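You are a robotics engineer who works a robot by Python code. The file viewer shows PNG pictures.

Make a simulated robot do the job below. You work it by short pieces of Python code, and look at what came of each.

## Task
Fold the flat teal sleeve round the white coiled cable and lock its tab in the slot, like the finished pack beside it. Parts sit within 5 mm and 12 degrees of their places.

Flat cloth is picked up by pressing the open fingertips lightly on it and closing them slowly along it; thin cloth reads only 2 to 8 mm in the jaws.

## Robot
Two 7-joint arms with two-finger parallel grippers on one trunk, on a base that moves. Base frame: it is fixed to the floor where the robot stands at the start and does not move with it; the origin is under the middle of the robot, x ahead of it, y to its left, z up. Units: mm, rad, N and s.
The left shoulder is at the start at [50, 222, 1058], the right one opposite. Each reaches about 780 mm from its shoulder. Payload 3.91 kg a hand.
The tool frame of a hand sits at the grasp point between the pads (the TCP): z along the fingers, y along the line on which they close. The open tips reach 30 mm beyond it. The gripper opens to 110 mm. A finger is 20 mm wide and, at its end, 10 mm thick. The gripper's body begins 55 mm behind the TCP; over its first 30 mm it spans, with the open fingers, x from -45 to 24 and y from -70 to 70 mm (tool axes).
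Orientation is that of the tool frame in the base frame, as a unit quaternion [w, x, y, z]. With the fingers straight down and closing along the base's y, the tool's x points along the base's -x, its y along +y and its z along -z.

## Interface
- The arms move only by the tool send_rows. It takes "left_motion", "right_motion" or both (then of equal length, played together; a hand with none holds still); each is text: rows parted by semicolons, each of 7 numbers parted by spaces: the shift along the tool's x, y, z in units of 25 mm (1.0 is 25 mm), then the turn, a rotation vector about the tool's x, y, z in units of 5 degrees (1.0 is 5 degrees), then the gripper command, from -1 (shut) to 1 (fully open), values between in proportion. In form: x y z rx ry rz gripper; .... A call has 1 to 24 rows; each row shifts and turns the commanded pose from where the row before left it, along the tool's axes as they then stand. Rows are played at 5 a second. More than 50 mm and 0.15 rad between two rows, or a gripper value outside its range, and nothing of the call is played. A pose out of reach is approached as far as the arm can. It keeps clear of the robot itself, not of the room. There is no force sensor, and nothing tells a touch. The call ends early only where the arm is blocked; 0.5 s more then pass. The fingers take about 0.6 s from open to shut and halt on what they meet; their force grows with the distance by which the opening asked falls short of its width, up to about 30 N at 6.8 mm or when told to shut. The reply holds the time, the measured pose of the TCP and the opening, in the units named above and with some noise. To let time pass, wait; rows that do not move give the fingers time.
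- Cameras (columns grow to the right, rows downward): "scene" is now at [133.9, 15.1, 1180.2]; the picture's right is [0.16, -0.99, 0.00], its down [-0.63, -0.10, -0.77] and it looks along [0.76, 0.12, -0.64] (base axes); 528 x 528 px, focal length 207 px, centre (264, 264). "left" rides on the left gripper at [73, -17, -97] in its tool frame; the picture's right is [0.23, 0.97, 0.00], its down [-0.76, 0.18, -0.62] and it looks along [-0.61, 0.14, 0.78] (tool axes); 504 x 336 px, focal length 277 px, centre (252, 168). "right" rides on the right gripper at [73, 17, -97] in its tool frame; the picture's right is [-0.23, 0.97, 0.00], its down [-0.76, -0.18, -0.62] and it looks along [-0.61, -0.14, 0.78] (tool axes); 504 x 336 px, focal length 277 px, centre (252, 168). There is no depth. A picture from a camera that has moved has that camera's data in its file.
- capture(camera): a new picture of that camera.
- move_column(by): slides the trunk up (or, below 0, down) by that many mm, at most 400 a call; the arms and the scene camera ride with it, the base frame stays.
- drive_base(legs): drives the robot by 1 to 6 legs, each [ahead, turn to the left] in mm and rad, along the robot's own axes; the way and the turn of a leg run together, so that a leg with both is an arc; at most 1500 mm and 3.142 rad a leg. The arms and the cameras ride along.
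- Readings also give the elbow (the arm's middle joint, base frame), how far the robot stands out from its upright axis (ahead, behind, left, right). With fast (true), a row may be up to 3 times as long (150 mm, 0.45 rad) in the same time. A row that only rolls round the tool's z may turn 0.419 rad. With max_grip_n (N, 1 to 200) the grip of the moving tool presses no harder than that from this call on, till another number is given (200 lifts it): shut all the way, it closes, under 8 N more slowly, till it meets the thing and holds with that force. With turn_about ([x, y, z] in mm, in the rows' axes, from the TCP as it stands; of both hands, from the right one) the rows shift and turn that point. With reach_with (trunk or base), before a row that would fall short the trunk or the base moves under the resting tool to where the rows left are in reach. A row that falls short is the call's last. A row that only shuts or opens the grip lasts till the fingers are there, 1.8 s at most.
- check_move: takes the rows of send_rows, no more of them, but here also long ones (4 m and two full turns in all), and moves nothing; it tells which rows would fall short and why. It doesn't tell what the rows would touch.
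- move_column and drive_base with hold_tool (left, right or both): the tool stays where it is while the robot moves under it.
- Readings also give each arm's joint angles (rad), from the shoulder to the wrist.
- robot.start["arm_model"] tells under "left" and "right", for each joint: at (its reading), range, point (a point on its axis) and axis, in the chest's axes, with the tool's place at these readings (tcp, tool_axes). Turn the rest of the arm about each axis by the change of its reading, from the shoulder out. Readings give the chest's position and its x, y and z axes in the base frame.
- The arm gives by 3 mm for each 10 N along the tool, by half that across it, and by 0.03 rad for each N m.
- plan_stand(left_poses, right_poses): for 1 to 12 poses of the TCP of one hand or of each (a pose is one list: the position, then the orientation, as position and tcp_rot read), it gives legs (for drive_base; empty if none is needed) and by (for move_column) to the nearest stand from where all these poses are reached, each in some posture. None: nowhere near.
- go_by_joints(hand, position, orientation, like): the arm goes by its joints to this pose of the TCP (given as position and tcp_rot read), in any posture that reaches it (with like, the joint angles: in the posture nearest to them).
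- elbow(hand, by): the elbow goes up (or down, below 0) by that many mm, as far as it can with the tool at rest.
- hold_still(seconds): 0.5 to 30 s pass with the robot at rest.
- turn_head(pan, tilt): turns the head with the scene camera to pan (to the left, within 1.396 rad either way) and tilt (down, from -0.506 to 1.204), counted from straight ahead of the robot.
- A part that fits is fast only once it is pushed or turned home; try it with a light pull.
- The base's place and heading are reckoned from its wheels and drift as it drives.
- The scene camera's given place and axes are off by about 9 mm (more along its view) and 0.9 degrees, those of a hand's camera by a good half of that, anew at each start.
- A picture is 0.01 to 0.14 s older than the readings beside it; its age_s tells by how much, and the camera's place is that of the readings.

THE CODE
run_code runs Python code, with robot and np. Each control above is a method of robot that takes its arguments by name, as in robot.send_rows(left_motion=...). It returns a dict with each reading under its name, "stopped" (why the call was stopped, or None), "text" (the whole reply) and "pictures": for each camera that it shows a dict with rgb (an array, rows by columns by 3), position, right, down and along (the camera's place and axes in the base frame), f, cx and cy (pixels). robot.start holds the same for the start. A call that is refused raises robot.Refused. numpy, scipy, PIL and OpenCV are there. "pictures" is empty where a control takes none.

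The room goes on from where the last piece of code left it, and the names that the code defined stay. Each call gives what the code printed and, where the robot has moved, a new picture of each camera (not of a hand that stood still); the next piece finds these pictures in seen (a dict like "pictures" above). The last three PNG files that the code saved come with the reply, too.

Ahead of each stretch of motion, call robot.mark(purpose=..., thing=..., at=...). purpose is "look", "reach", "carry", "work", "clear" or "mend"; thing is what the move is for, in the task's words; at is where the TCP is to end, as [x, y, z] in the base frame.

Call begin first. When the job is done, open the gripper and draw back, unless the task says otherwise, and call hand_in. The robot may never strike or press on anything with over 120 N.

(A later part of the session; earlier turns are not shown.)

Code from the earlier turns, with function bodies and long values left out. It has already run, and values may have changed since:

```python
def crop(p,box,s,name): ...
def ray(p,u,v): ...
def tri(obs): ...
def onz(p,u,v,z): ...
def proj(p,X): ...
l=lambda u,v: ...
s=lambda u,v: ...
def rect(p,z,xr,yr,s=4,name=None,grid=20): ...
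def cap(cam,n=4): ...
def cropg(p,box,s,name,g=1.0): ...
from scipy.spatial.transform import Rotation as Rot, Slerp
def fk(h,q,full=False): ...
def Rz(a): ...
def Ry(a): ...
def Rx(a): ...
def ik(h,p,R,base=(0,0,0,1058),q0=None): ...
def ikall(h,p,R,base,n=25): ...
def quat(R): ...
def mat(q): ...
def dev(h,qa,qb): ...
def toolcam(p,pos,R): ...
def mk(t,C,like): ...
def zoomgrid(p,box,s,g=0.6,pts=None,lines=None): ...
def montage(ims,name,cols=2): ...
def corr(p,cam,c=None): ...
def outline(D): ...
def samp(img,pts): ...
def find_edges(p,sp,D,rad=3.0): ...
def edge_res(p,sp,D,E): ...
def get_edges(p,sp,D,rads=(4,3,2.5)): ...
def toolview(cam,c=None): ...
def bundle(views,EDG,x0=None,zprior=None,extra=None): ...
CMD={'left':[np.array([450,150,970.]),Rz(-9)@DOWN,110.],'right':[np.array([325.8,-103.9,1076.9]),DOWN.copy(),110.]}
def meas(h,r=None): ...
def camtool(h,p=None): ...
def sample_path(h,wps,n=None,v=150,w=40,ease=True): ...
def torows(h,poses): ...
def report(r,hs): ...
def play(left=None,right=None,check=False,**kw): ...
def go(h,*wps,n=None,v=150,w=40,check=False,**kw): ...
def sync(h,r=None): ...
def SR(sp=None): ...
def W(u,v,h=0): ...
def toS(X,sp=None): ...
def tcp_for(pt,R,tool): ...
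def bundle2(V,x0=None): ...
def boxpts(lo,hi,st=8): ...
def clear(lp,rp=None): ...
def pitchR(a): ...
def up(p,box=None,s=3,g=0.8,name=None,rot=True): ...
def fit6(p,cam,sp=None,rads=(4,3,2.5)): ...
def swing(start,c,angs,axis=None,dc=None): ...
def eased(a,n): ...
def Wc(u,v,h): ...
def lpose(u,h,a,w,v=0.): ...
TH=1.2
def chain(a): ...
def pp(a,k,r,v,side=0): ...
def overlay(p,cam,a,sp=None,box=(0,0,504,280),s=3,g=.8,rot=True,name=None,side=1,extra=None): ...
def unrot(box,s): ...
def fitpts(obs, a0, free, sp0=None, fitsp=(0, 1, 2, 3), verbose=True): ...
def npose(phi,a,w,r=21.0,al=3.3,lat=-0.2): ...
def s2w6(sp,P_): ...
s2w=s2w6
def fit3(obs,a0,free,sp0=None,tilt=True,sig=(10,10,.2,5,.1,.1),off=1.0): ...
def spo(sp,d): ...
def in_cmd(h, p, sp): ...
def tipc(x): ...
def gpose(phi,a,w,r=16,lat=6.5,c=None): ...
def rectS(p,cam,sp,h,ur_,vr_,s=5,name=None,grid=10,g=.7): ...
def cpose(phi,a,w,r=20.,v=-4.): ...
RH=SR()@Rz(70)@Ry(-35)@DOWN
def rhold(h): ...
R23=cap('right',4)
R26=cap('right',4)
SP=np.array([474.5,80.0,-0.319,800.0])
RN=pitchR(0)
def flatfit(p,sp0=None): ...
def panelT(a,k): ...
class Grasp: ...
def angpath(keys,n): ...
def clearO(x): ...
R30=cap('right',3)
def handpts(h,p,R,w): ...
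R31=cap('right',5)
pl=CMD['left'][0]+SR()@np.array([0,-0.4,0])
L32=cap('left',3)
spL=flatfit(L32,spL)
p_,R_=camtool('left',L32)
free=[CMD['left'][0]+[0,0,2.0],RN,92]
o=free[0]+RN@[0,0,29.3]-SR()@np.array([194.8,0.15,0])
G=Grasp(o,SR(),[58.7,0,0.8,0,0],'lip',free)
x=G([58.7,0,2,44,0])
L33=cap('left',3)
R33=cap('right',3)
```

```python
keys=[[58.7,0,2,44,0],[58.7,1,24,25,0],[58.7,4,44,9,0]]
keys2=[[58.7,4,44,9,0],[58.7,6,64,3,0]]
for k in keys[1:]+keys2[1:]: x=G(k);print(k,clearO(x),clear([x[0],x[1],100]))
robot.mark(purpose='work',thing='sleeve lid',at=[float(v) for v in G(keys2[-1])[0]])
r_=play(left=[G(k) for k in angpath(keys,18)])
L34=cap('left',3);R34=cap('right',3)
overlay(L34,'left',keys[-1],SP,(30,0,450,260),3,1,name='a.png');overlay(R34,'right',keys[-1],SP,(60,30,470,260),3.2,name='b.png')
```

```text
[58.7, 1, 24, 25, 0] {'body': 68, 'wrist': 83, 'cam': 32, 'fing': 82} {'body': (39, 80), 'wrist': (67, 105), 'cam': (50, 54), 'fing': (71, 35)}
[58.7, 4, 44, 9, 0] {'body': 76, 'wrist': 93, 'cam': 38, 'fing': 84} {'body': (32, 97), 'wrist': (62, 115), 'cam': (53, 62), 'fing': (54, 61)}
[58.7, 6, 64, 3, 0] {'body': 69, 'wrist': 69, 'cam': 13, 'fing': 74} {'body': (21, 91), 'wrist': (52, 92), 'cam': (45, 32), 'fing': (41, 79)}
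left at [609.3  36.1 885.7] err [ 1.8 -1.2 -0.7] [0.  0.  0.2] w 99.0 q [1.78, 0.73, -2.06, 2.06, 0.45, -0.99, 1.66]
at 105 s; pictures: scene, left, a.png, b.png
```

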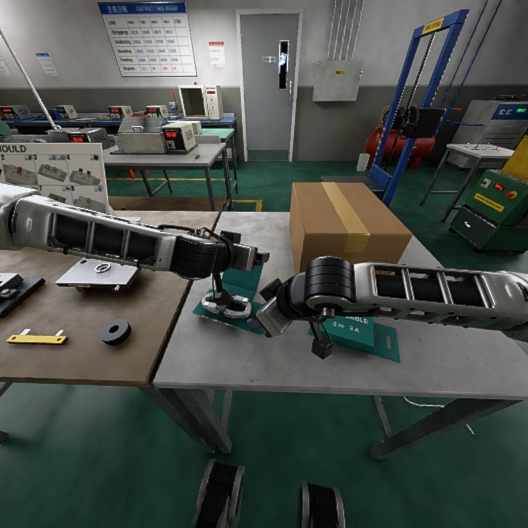

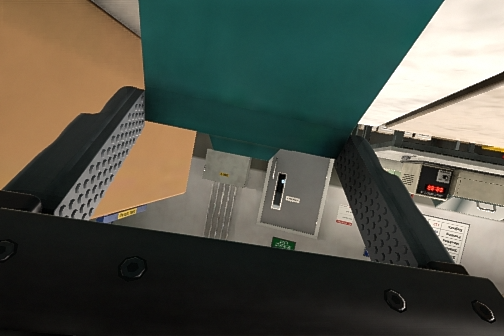

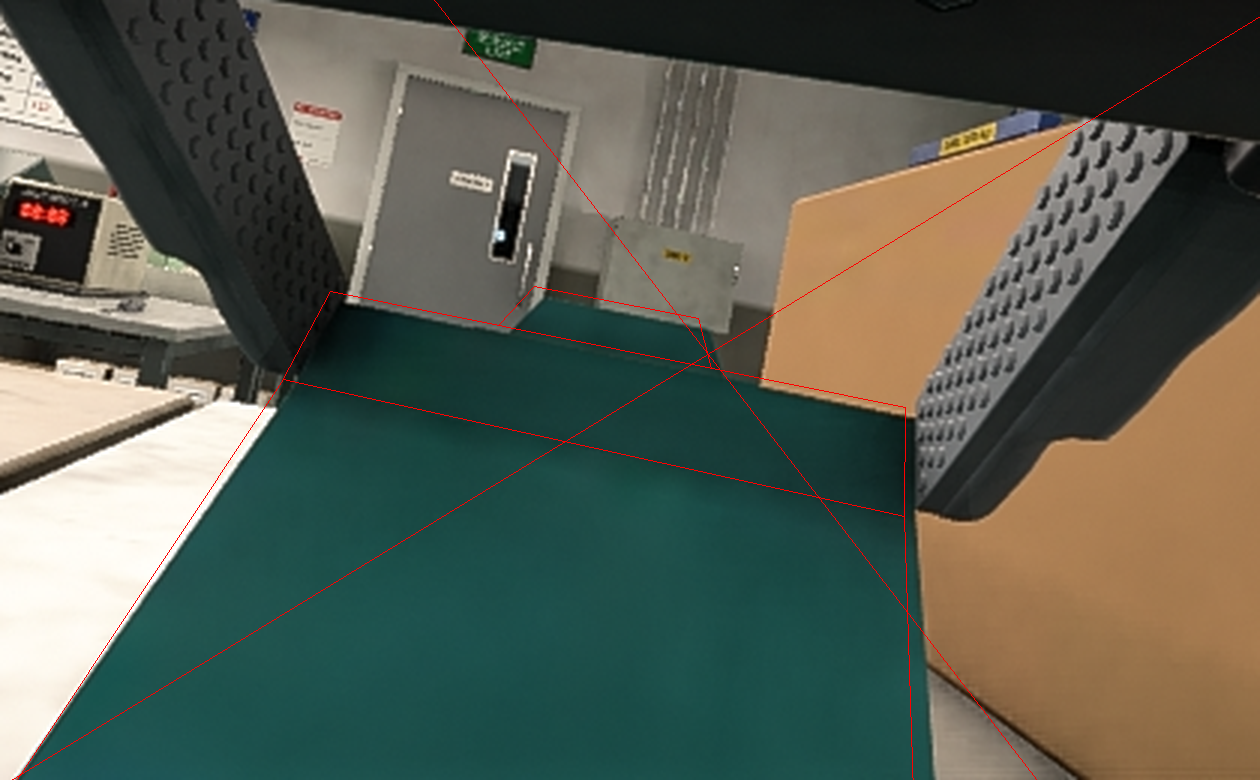

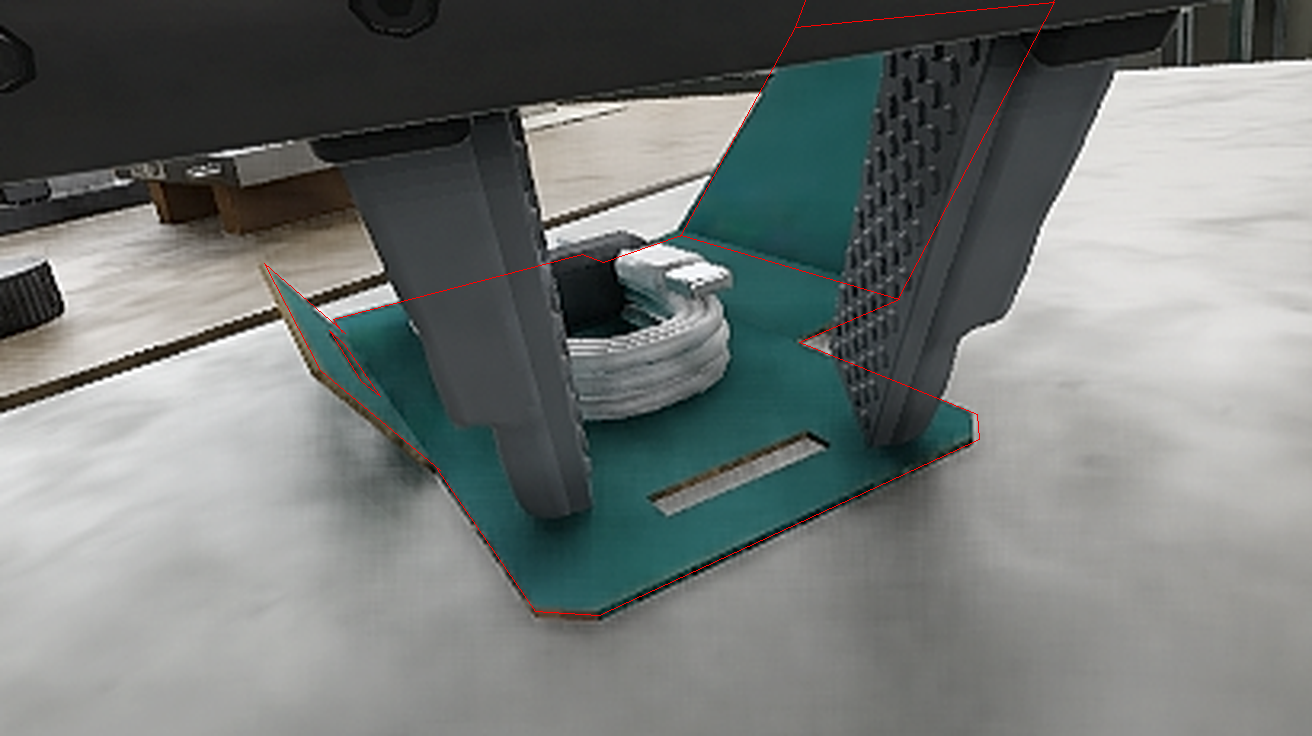

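```python
keys=[[58.7,4,44,9,0],[58.7,8,66,0,0],[58.7,38,44,0,0],[58.7,68,20,-1,0]]
ks=angpath(keys,24)
def drift(k): return (0,0.8*min(1,(k[1]+k[2]-48)/30),0.5*min(1,k[1]/40))
path=[G(k,d=drift(k)) for k in ks]
for k,x in list(zip(ks,path))[5::3]: print(np.round(k),clearO(x)['cam'],clear([x[0],x[1],100]))
play(left=path,check=True)
```

```text
[59.  6. 64.  1.  0.] 18 {'body': (22, 94), 'wrist': (53, 97), 'cam': (48, 37), 'fing': (41, 79)}
[59. 11. 65.  0.  0.] 14 {'body': (22, 92), 'wrist': (56, 91), 'cam': (47, 30), 'fing': (38, 84)}
[59. 25. 54.  0.  0.] 14 {'body': (22, 95), 'wrist': (56, 89), 'cam': (48, 28), 'fing': (35, 91)}
[59. 40. 42. -0.  0.] 16 {'body': (22, 97), 'wrist': (54, 88), 'cam': (51, 26), 'fing': (32, 99)}
[59. 52. 33. -0.  0.] 18 {'body': (22, 98), 'wrist': (54, 86), 'cam': (53, 24), 'fing': (29, 103)}
[59. 62. 25. -1.  0.] 21 {'body': (22, 99), 'wrist': (55, 86), 'cam': (56, 24), 'fing': (27, 106)}
[59. 68. 20. -1.  0.] 23 {'body': (22, 99), 'wrist': (56, 85), 'cam': (58, 23), 'fing': (27, 107)}
every row is in reach
at 105 s; pictures: scene
```

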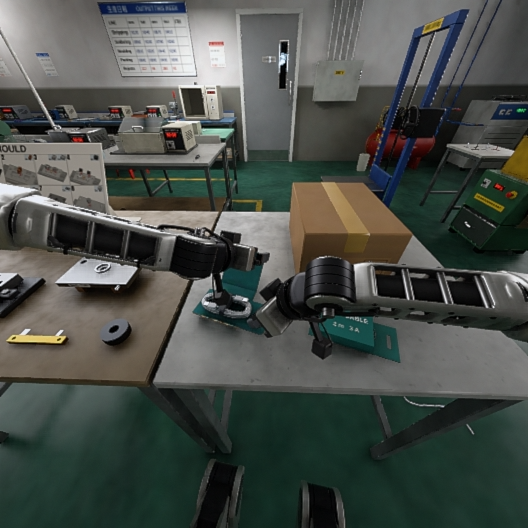

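```python
robot.mark(purpose='work',thing='sleeve far wall and lid',at=[float(v) for v in path[-1][0]])
r_=play(left=path)
L35=cap('left',3);R35=cap('right',3)
overlay(L35,'left',keys[-1],SP,(30,0,450,260),3,1,name='a.png');overlay(R35,'right',keys[-1],SP,(60,30,470,260),3.2,name='b.png')
```

```text
left at [535.2  61.7 919.1] err [ 1.1 -0.7 -0.1] [0.3 0.2 0.3] w 99.0 q [1.56, 0.88, -2.12, 2.39, -0.43, -1.39, 1.93]
at 110 s; pictures: scene, left, a.png, b.png
```

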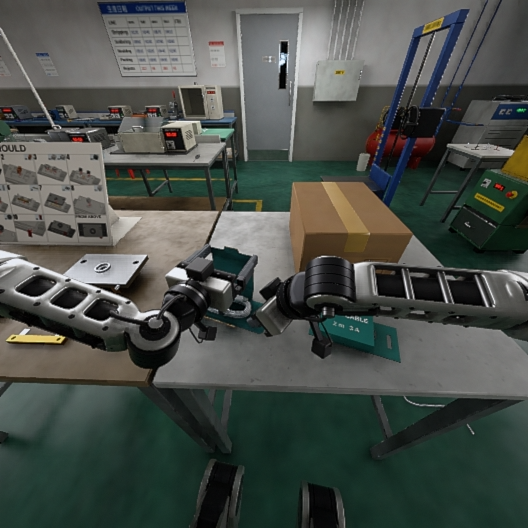

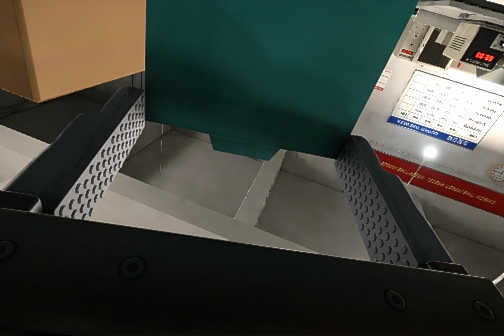

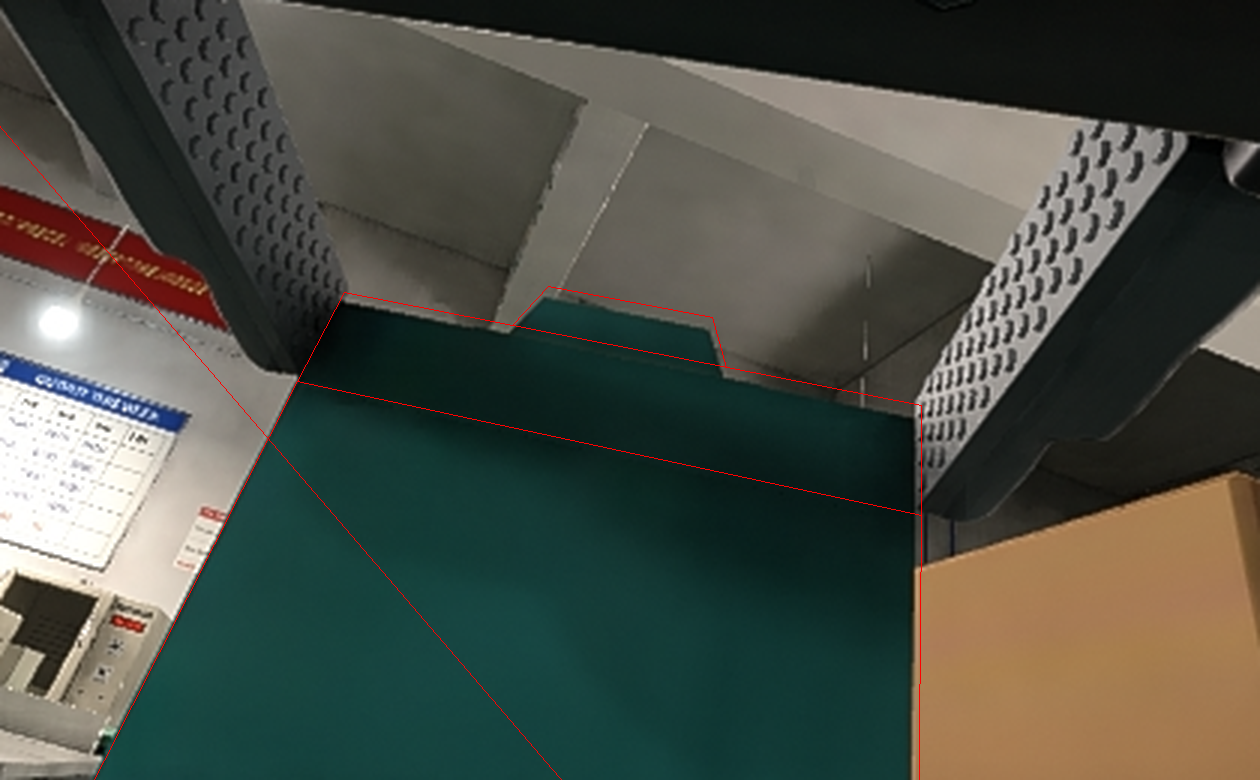

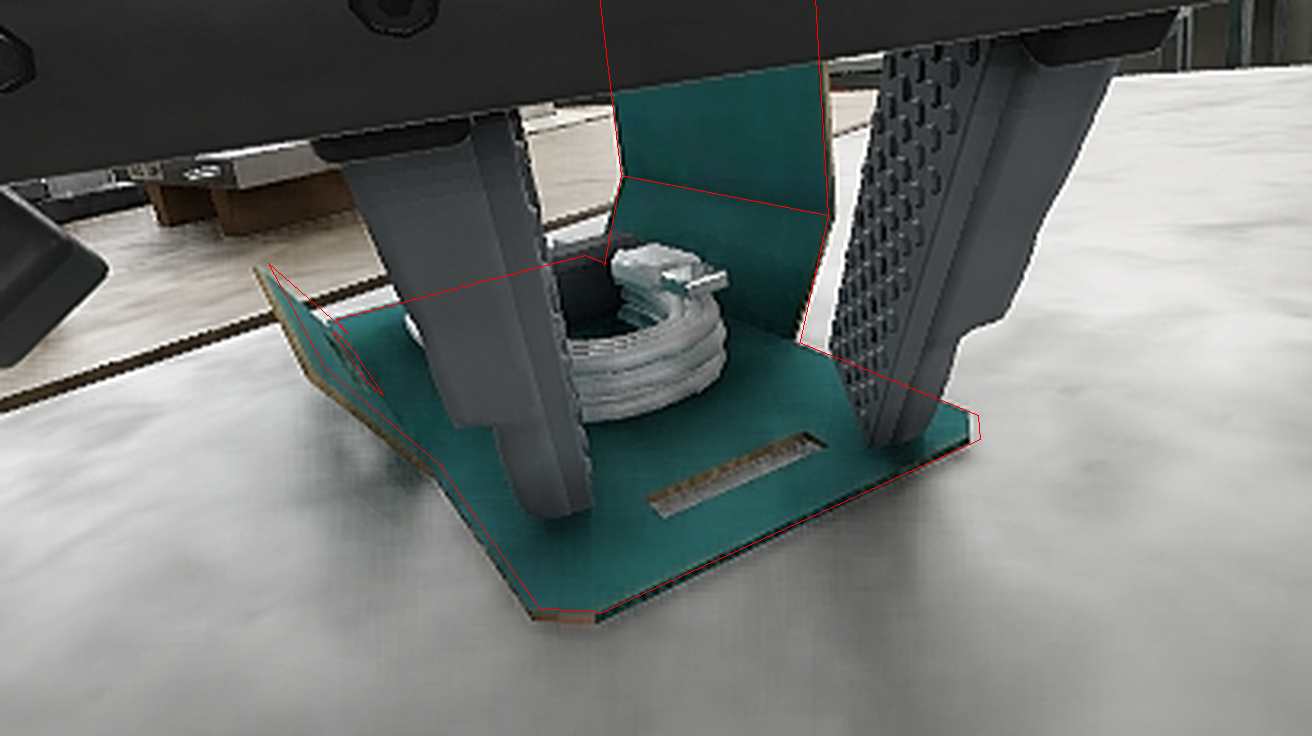

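```python
SP=SP+np.r_[(SR()@[-1.3,-0.6,0])[:2],0,0]
def ppose(a,k,r,lat,pitch,w,o=None,v=0.):
    # fingertip edge at distance r along panel k; the panel lies lat mm from the pad's middle toward the camera side
    o=G.o if o is None else o;R=pitchR(pitch)
    return [tcp_for(o+SR()@pp(a,k,r,v),R,[lat,0,29.3]),R,w]
def turn_tip(p0,p1,n,w,lift=0):
    sl=Slerp([0,1],Rot.from_matrix([p0[1],p1[1]]));t0,t1=tipc(p0),tipc(p1);out=[]
    for t in eased(1,n):
        R=sl(t).as_matrix();out.append([tcp_for(t0+(t1-t0)*t+[0,0,lift*np.sin(np.pi*t)],R,[0,0,29.3]),R,w])
    return out
rest=[58.7,28,26,12,0]
back=[G(k,d=(-1,0.8,0.4)) for k in angpath([keys[-1],[58.7,32,28,10,0]],6)]
g=ppose(rest,'lip',4,4,15,110,o=G.o+SR()@[-1.3,0,0])
robot.mark(purpose='reach',thing='sleeve lip',at=[float(v) for v in g[0]])
r_=play(left=back)
path=[[back[-1][0],back[-1][1],110.]]*2+turn_tip(back[-1],g,14,110.)
play(left=path,check=True)
r_=play(left=path,max_grip_n=200)
L36=cap('left',4);R36=cap('right',3)
overlay(L36,'left',rest,SP,(30,0,450,260),3,1,name='a.png');overlay(R36,'right',rest,SP,(60,30,470,260),3.2,name='b.png')
```

```text
left at [585.8  45.8 905.1] err [0.6 0.2 0.2] [-0.   0.1  0.1] w 99.0 q [1.73, 0.8, -2.07, 2.22, 0.09, -1.13, 1.83]
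every row is in reach
left at [624.8  29.3 906.3] err [ 0.2 -2.2 -1.1] [0.  0.  0.1] w 110.2 q [1.78, 0.17, -1.96, 0.8, 2.06, -1.72, 0.39]
at 116 s; pictures: scene, left, a.png, b.png
```

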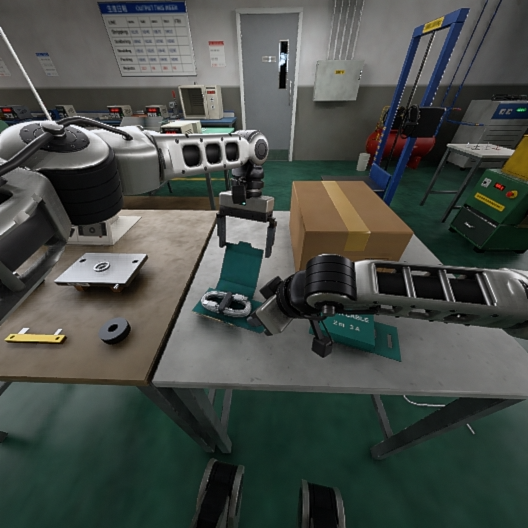

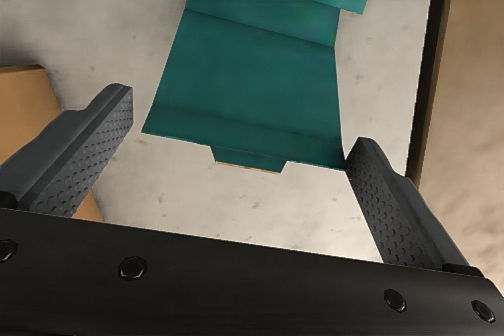

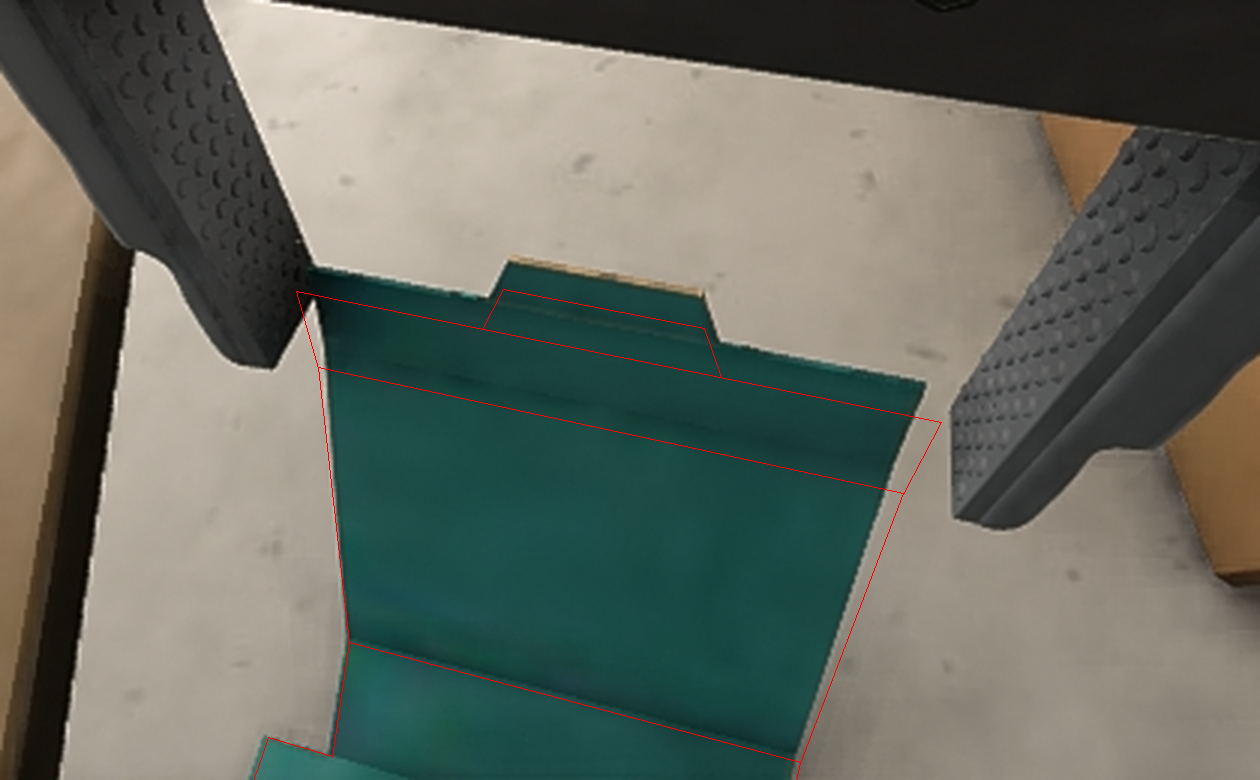

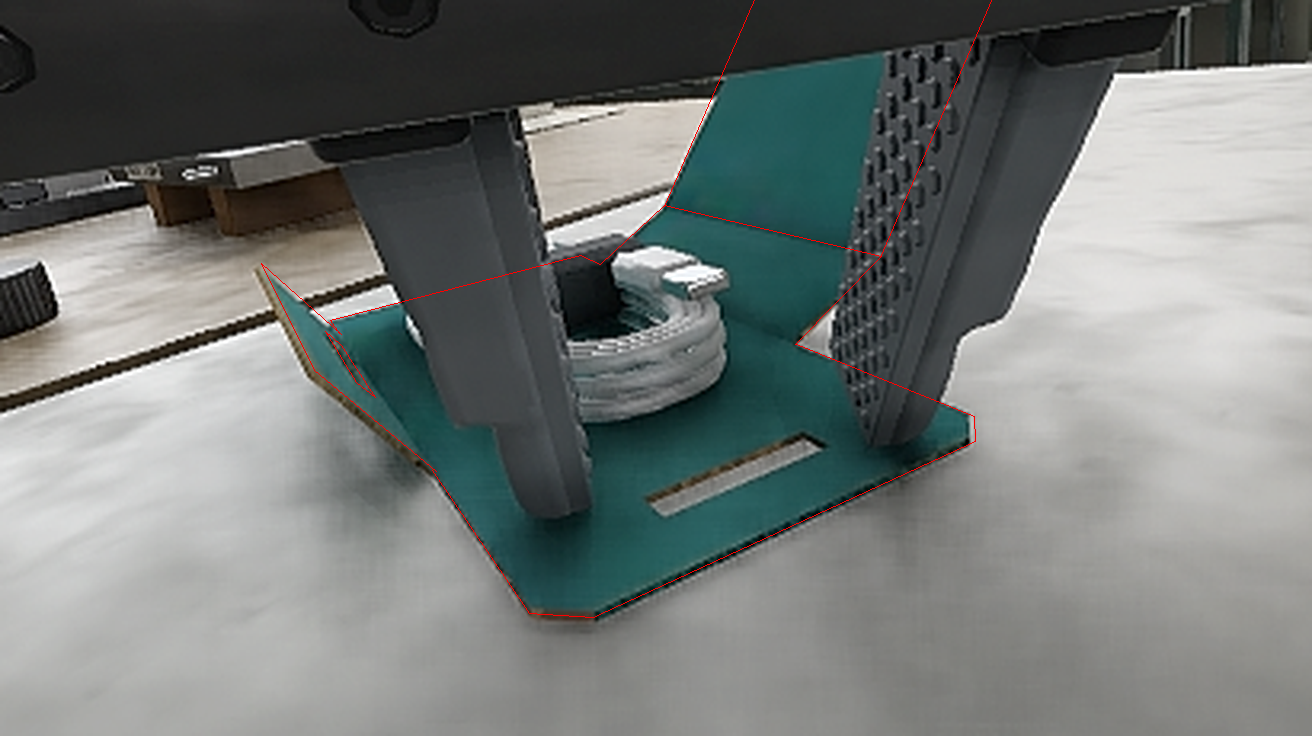

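```python
ul=unrot((30,0,450,260),3);ur=unrot((60,30,470,260),3.2)
RB=[('base',0,-98.5,1,ur(529,611)),('base',6,-104.5,1,ur(594,614)),('base',70.4,-104.5,1,ur(969,438)),('base',76.4,-98.5,1,ur(969,412)),('base',76.4,-50,1,ur(798,343))]
obs=[('left',L36,[('lip',18.7,50,1,ul(310,267)),('lip',18.7,-50,1,ul(926,384)),('tab',9.5,14.8,1,ul(509,262)),('tab',9.5,-14.8,1,ul(705,297)),('tab',0,18.6,1,ul(490,300)),('tab',0,-18.6,1,ul(720,343)),
 ('lid',0,50,1,ul(348,636)),('lid',0,-50,1,ul(795,754)),('base',76.4,66,1,ul(264,736)),('base',76.4,50,1,ul(331,754))]),
('right',R36,[('lid',0,50,1,ur(664,205)),('near',26.9,50,0,ur(257,266)),('near',26.9,-50,0,ur(311,373))]+RB)]
A,sp,d=fit3(obs,rest,[0,1,2,3,4],tilt=False)
spL=spo(sp,d[0])[:4]
def frame_in_cmd(h,p,sp):
    pt,Rt=camtool(h,p);M=CMD[h][1]@Rt.T
    return CMD[h][0]+M@(s2w(sp,[(0,0,0)])[0]-pt),M@SR(sp)
def intool(h,p,sp,q):
    pt,Rt=camtool(h,p);return (s2w(sp,q)-pt)@Rt
print(np.round(intool('left',L36,spL,[pp(A,'lip',r,v) for r in (0,18.7) for v in (50,-50)]),1))
o,Q=frame_in_cmd('left',L36,spL);print(toS(o),np.degrees(Rot.from_matrix(SR().T@Q).as_rotvec()))
overlay(L36,'left',A,spL,(100,0,400,200),4,1,name='a.png')
```

```text
angles [58.4 25.9 25.6  5.5  9.8] +- [ 0.8  1.1  5.1 22.1 17.4] sp [473.579, 80.372, -0.314, 800.083, 0.001, -0.002] off [[0.4, -0.2, 0.2], [-0.4, 0.2, -0.0]] cost 8.4
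[[  0.9  51.6  34. ]
 [  0.4 -48.4  33.9]
 [ -4.8  51.6  16.3]
 [ -5.3 -48.3  16.1]]
[-0.16087118  2.39161081  1.17293637] [-0.02422907 -0.01584051  0.31192093]
at 116 s; pictures: a.png
```

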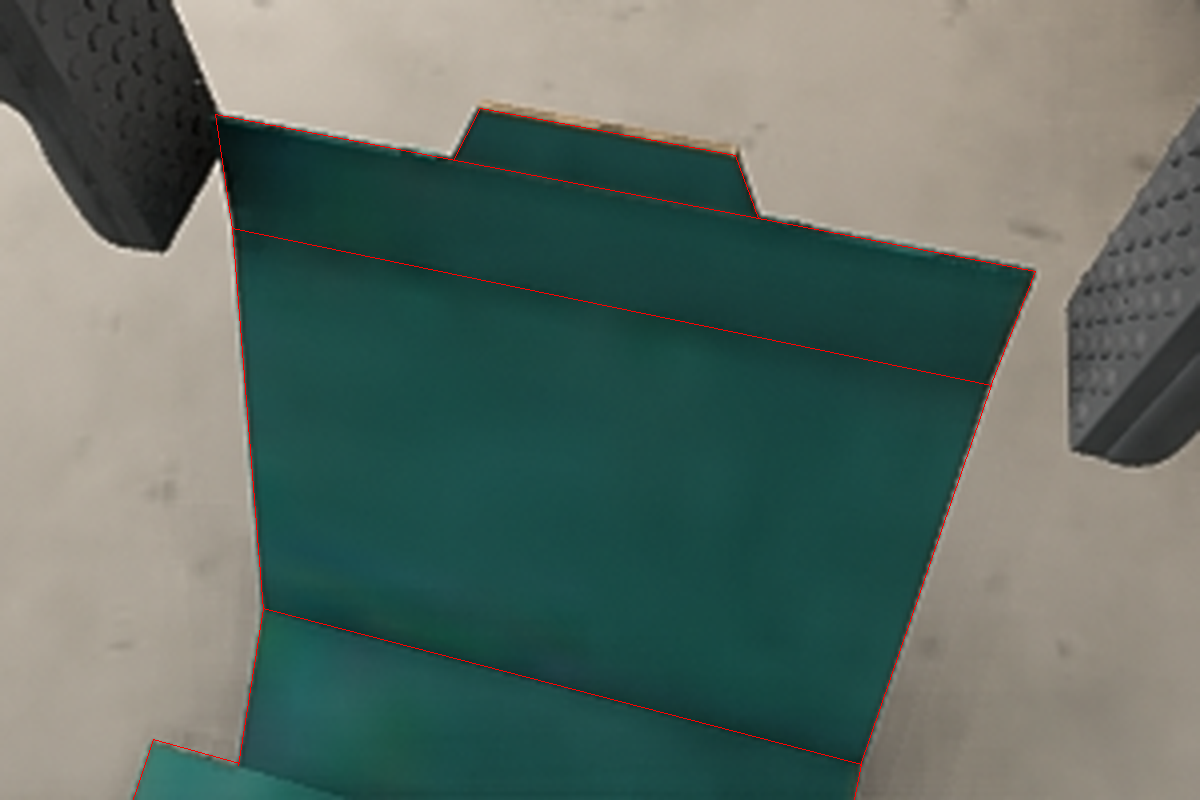

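```python
A=[58.5,26,24,12,0]
# lip pose in the tool from the measured lip end and direction
e=intool('left',L36,spL,[pp([58.4,25.9,25.6,5.5,9.8],'lip',18.7,0)])[0];print(e)
g=[CMD['left'][0]+CMD['left'][1]@[1.0,1.5,0.5],CMD['left'][1],92]
e2=o+Q@pp(A,'lip',18.7,0);print(CMD['left'][1].T@(e2-CMD['left'][0]))
SP=np.array([473.6,80.4,-0.315,800.0])
G=Grasp(o,SR(),A,'lip',g)
keys=[A,[58.5,55,26,8,0],[58.5,88,28,4,0],[58.5,62,72,2,0],[58.5,39,108,0,0]]
def drift(k): return (0,-0.8*min(1,(k[1]+k[2]-50)/50),0)
ks=angpath(keys,24);path=[G(k,d=drift(k)) for k in ks]
for k,x in list(zip(ks,path))[5::3]: print(np.round(k),clearO(x),clear([x[0],x[1],100]))
play(left=path,check=True)
```

```text
[-5.15114643  1.65012369 16.1993797 ]
[-5.4020482   1.65075595 16.56215391]
[58. 53. 26.  8.  0.] {'body': 161, 'wrist': 217, 'cam': 182, 'fing': 85} {'body': (72, 183), 'wrist': (130, 239), 'cam': (99, 205), 'fing': (55, 102)}
[58. 79. 27.  5.  0.] {'body': 139, 'wrist': 185, 'cam': 149, 'fing': 78} {'body': (46, 163), 'wrist': (105, 203), 'cam': (90, 156), 'fing': (34, 100)}
[58. 86. 32.  3.  0.] {'body': 123, 'wrist': 171, 'cam': 138, 'fing': 70} {'body': (43, 143), 'wrist': (100, 174), 'cam': (94, 123), 'fing': (26, 92)}
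[58. 71. 58.  3.  0.] {'body': 103, 'wrist': 152, 'cam': 121, 'fing': 59} {'body': (33, 120), 'wrist': (93, 141), 'cam': (93, 88), 'fing': (26, 81)}
[58. 57. 81.  2.  0.] {'body': 85, 'wrist': 136, 'cam': 107, 'fing': 47} {'body': (27, 97), 'wrist': (89, 109), 'cam': (98, 53), 'fing': (24, 69)}
[58. 46. 97.  1.  0.] {'body': 72, 'wrist': 126, 'cam': 101, 'fing': 37} {'body': (24, 79), 'wrist': (88, 86), 'cam': (104, 28), 'fing': (21, 59)}
[ 58.  39. 108.   0.   0.] {'body': 64, 'wrist': 120, 'cam': 98, 'fing': 29} {'body': (23, 67), 'wrist': (87, 71), 'cam': (110, 11), 'fing': (21, 51)}
left hand would fall short: row 14, 15, 16, 17, 18, 19, 20 (row 14: joint 4 at its end (1 is at the shoulder); short by 5.0 mm and 0.052 rad; the last pose is in reach with the trunk moved by 50.0 mm; with reach_with the robot looks for a place from which the rows are in reach)
at 116 s; pictures: scene
```

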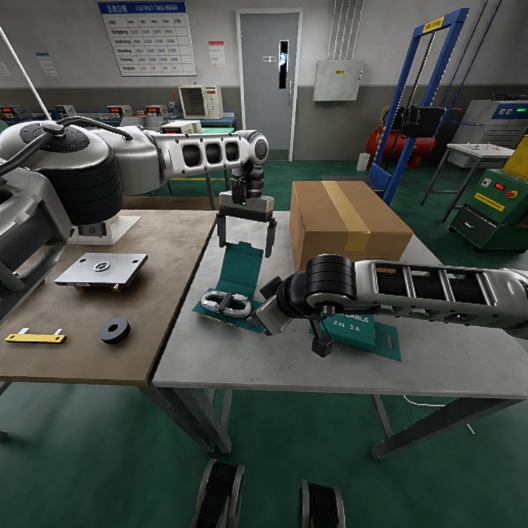

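```python
robot.mark(purpose='reach',thing='sleeve lip',at=[float(v) for v in g[0]])
r_=robot.move_column(by=60,hold_tool='both');print(r_['text']);report(r_,['left','right'])
L37=cap('left',4);R37=cap('right',3)
overlay(L37,'left',A,spL,(30,0,450,260),3,1,name='a.png');overlay(R37,'right',A,SP,(60,30,470,260),3.2,name='b.png')
```

```text
clock: 117.6
left_position: [625.2, 29.8, 906.0]
left_tcp_rot: [-0.128, 0.157, 0.979, 0.021]
left_gripper_width: 110.2
left_joint angles: [1.686, 0.161, -1.997, 0.805, 2.04, -1.607, 0.384]
left_elbow: [444.6, 186.7, 1144.6]
right_position: [476.1, -21.9, 831.2]
right_tcp_rot: [0.273, -0.419, 0.856, 0.132]
right_gripper_width: 41.2
right_joint angles: [1.262, 0.428, -1.681, 1.916, -2.265, 0.922, -2.52]
right_elbow: [337.9, -383.4, 1027.8]
trunk travel left (down, up): [-357.0, 125.0]
robot x, y, heading: [69.3, -15.5, -0.135]
stands out: [647.0, 293.0, 325.0, 384.0]
chest position: [70.6, -20.3, 1115.2]
chest axes: [[0.9916, -0.1297, 0.0003], [0.1297, 0.9916, 0.0001], [-0.0003, 0.0, 1.0]]
head pan, tilt: [0.159, 0.691]
left at [625.2  29.8 906. ] err [ 0.6 -1.7 -1.4] [ 0.  -0.1  0. ] w 110.2 q [1.69, 0.16, -2.0, 0.8, 2.04, -1.61, 0.38]
right at [476.1 -21.9 831.2] err [0.4 1.3 0.9] [ 0.1 -0.3  0.1] w 41.2 q [1.26, 0.43, -1.68, 1.92, -2.26, 0.92, -2.52]
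at 118 s; pictures: scene, a.png, b.png
```

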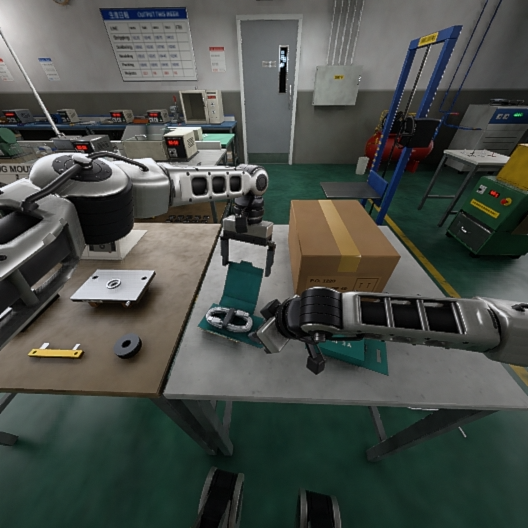

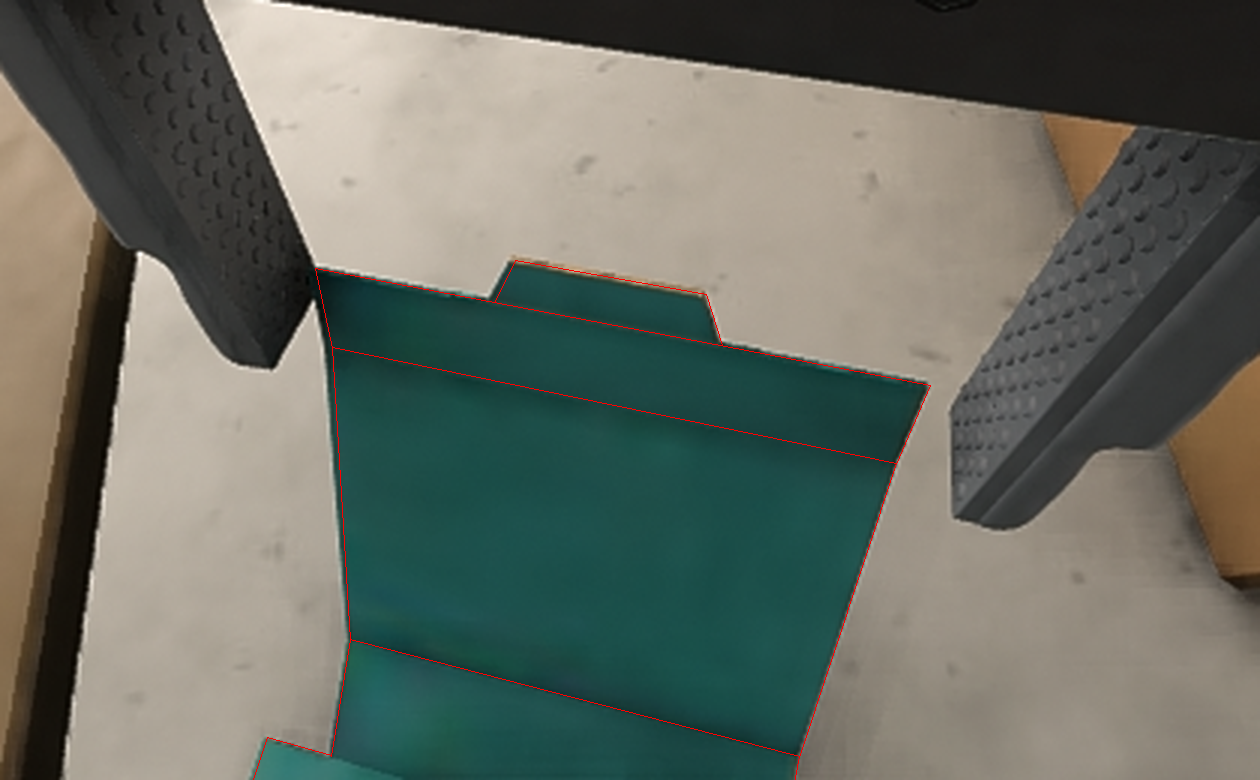

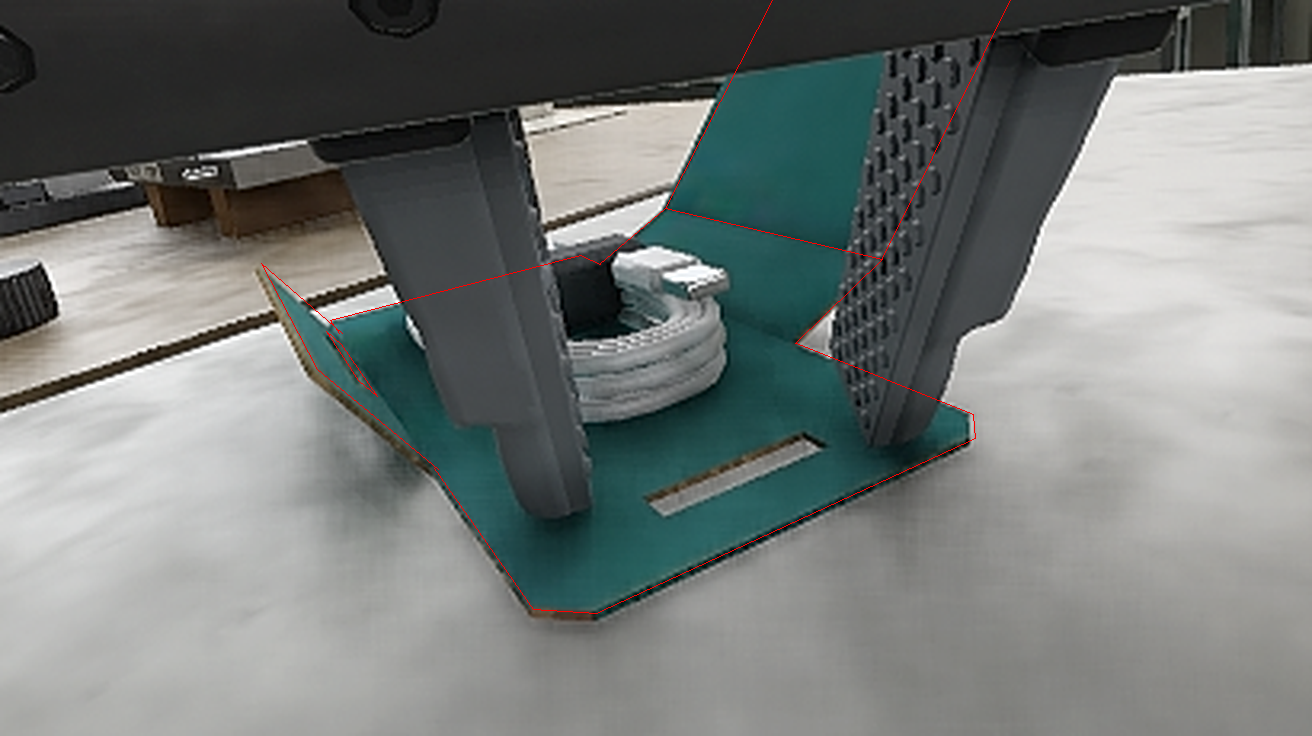

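```python
g=[CMD['left'][0]+CMD['left'][1]@[1.0,1.9,0.5],CMD['left'][1],110]
o=o+CMD['left'][1]@[0,0.4,0]
r_=play(left=[g,g,[g[0],g[1],92]],right=sample_path('right',[(rhold(-2.2),RH,41)],n=3))
print(r_['text'][:60])
```

```text
left at [625.2  32.  906.5] err [ 1.1 -1.7 -0.7] [0.1 0.  0.2] w 98.8 q [1.69, 0.17, -2.0, 0.82, 2.04, -1.6, 0.39]
right at [475.7 -21.6 831.3] err [0.5 1.2 3.2] [ 0.2 -0.4  0.1] w 41.2 q [1.26, 0.43, -1.68, 1.92, -2.27, 0.92, -2.52]
clock: 118.9
left_position: [625.2, 32.0, 906.5]
left_tcp_ro
at 119 s; pictures: scene, left
```

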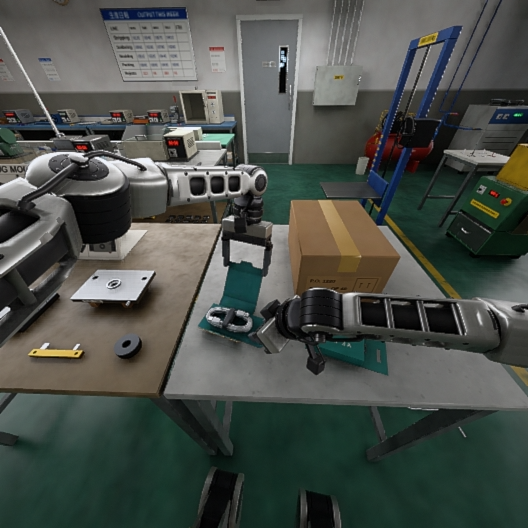

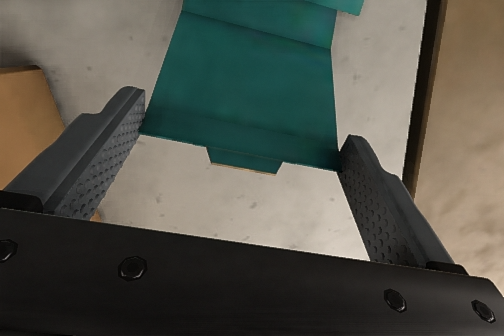

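```python
g=list(CMD['left']);G=Grasp(o,SR(),A,'lip',g)
keys=[A,[58.5,55,26,8,0],[58.5,88,28,3,0],[58.5,62,72,0,0],[58.5,39,108,-2,0]]
ks=angpath(keys,30);path=[G(k,d=drift(k)) for k in ks]
print(clear([path[-1][0],path[-1][1],100]))
c_=robot.check_move(left_motion=torows('left',path[1::2]))['text'];print(c_)
if c_.startswith('every'):
    robot.mark(purpose='work',thing='sleeve far wall and lid',at=[float(v) for v in path[-1][0]])
    ks=angpath(keys,24);path=[G(k,d=drift(k)) for k in ks]
    r_=play(left=path,max_grip_n=9)
    L38=cap('left',3);R38=cap('right',3)
    overlay(L38,'left',keys[-1],SP,(30,0,450,260),3,1,name='a.png');overlay(R38,'right',keys[-1],SP,(60,30,470,260),3.2,name='b.png')
```

```text
{'body': (23, 70), 'wrist': (87, 77), 'cam': (107, 17), 'fing': (21, 52)}
every row is in reach
left at [473.1  81.7 872.4] err [-0.7 -0.1  0. ] [-0.  -0.1  0. ] w 99.2 q [1.33, 0.92, -2.18, 2.44, -0.4, -1.4, 1.89]
at 124 s; pictures: scene, left, a.png, b.png
```

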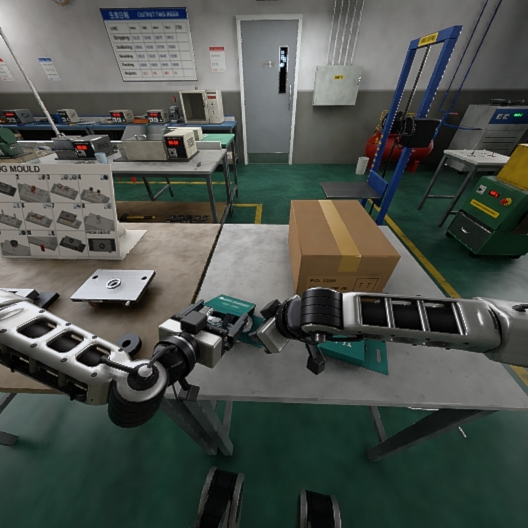

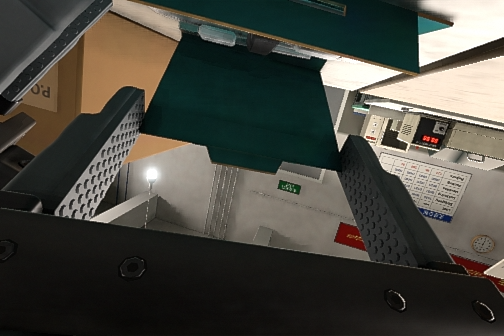

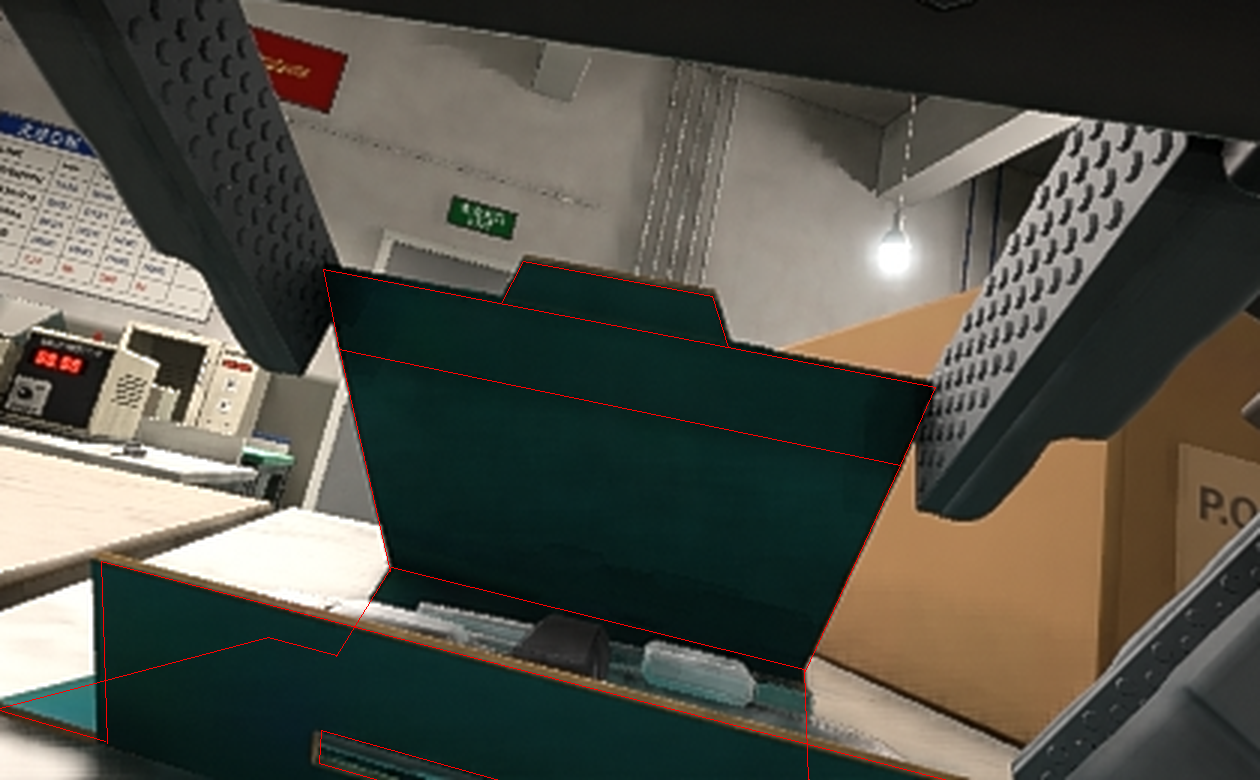

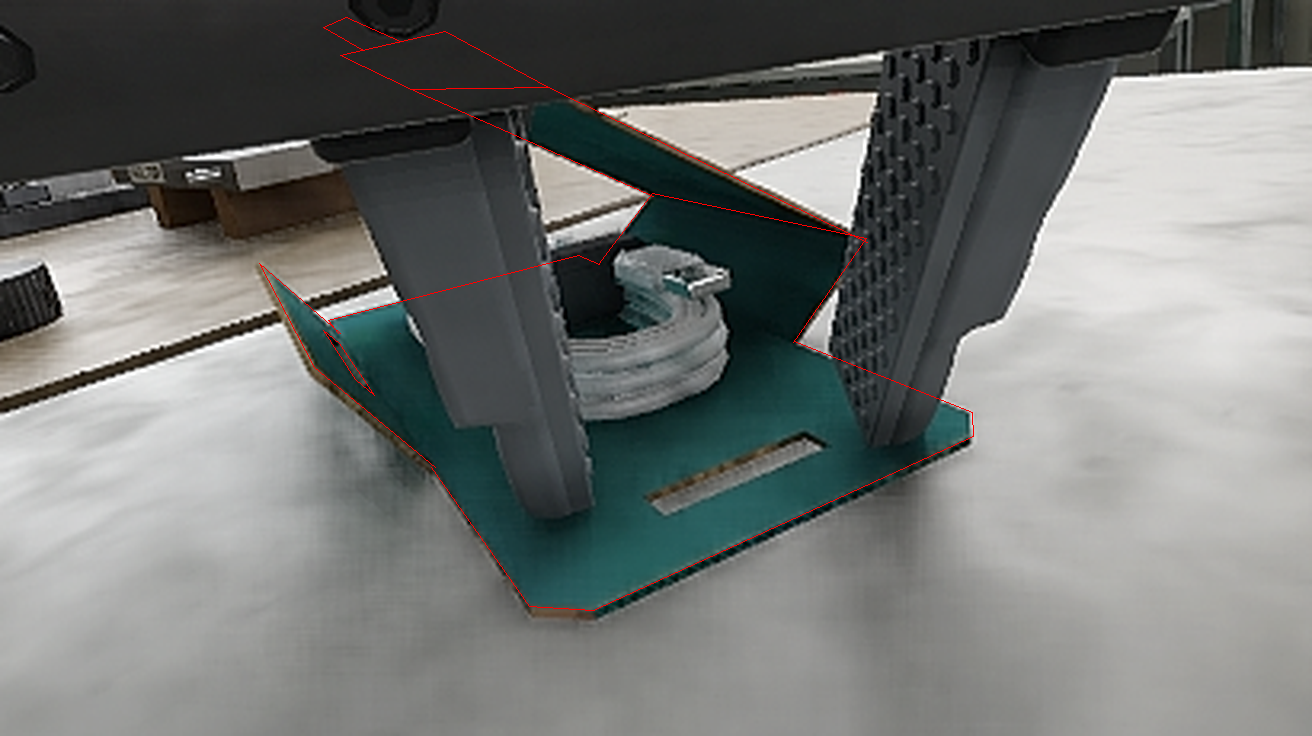

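```python
rest=[58.5,43,58,12,0]
back=[G(k,d=(0,-0.8,0)) for k in angpath([keys[-1],[58.5,43,60,12,0]],8)]
oL=G.o+SR()@[0,-0.3,0]
def corner_pose(a,k,r,dl,pitch,w,o=None,v=0.):
    # the pad's camera-side tip corner at r along panel k, dl beyond its middle plane on the inner side
    o=oL if o is None else o;R=pitchR(pitch)
    return [tcp_for(o+SR()@pp(a,k,r,v,dl/(TH/2)),R,[10,0,29.3]),R,w]
g=corner_pose(rest,'tab',15,2,35,110)
robot.mark(purpose='reach',thing='sleeve tab',at=[float(v) for v in g[0]])
r_=play(left=back)
path=[[back[-1][0],back[-1][1],110.]]*2+turn_tip(back[-1],g,12,110.,lift=3)
play(left=path,check=True)
r_=play(left=path)
L39=cap('left',5);R39=cap('right',3)
overlay(L39,'left',rest,SP,(100,0,400,200),4,.8,name='a.png');overlay(R39,'right',rest,SP,(60,30,470,260),3.2,name='b.png')
```

```text
left at [529.1  63.2 922.3] err [ 1.9 -1.2  0.2] [-0.   0.1  0.1] w 99.2 q [1.74, 0.85, -1.93, 2.25, 0.84, -1.15, 1.43]
every row is in reach
left at [561.1  52.4 944.8] err [ 0.  -1.4 -0.7] [-0.2  0.   0.1] w 109.9 q [1.67, 0.22, -1.87, 0.88, 2.1, -1.97, 0.48]
at 129 s; pictures: scene, left, a.png, b.png
```

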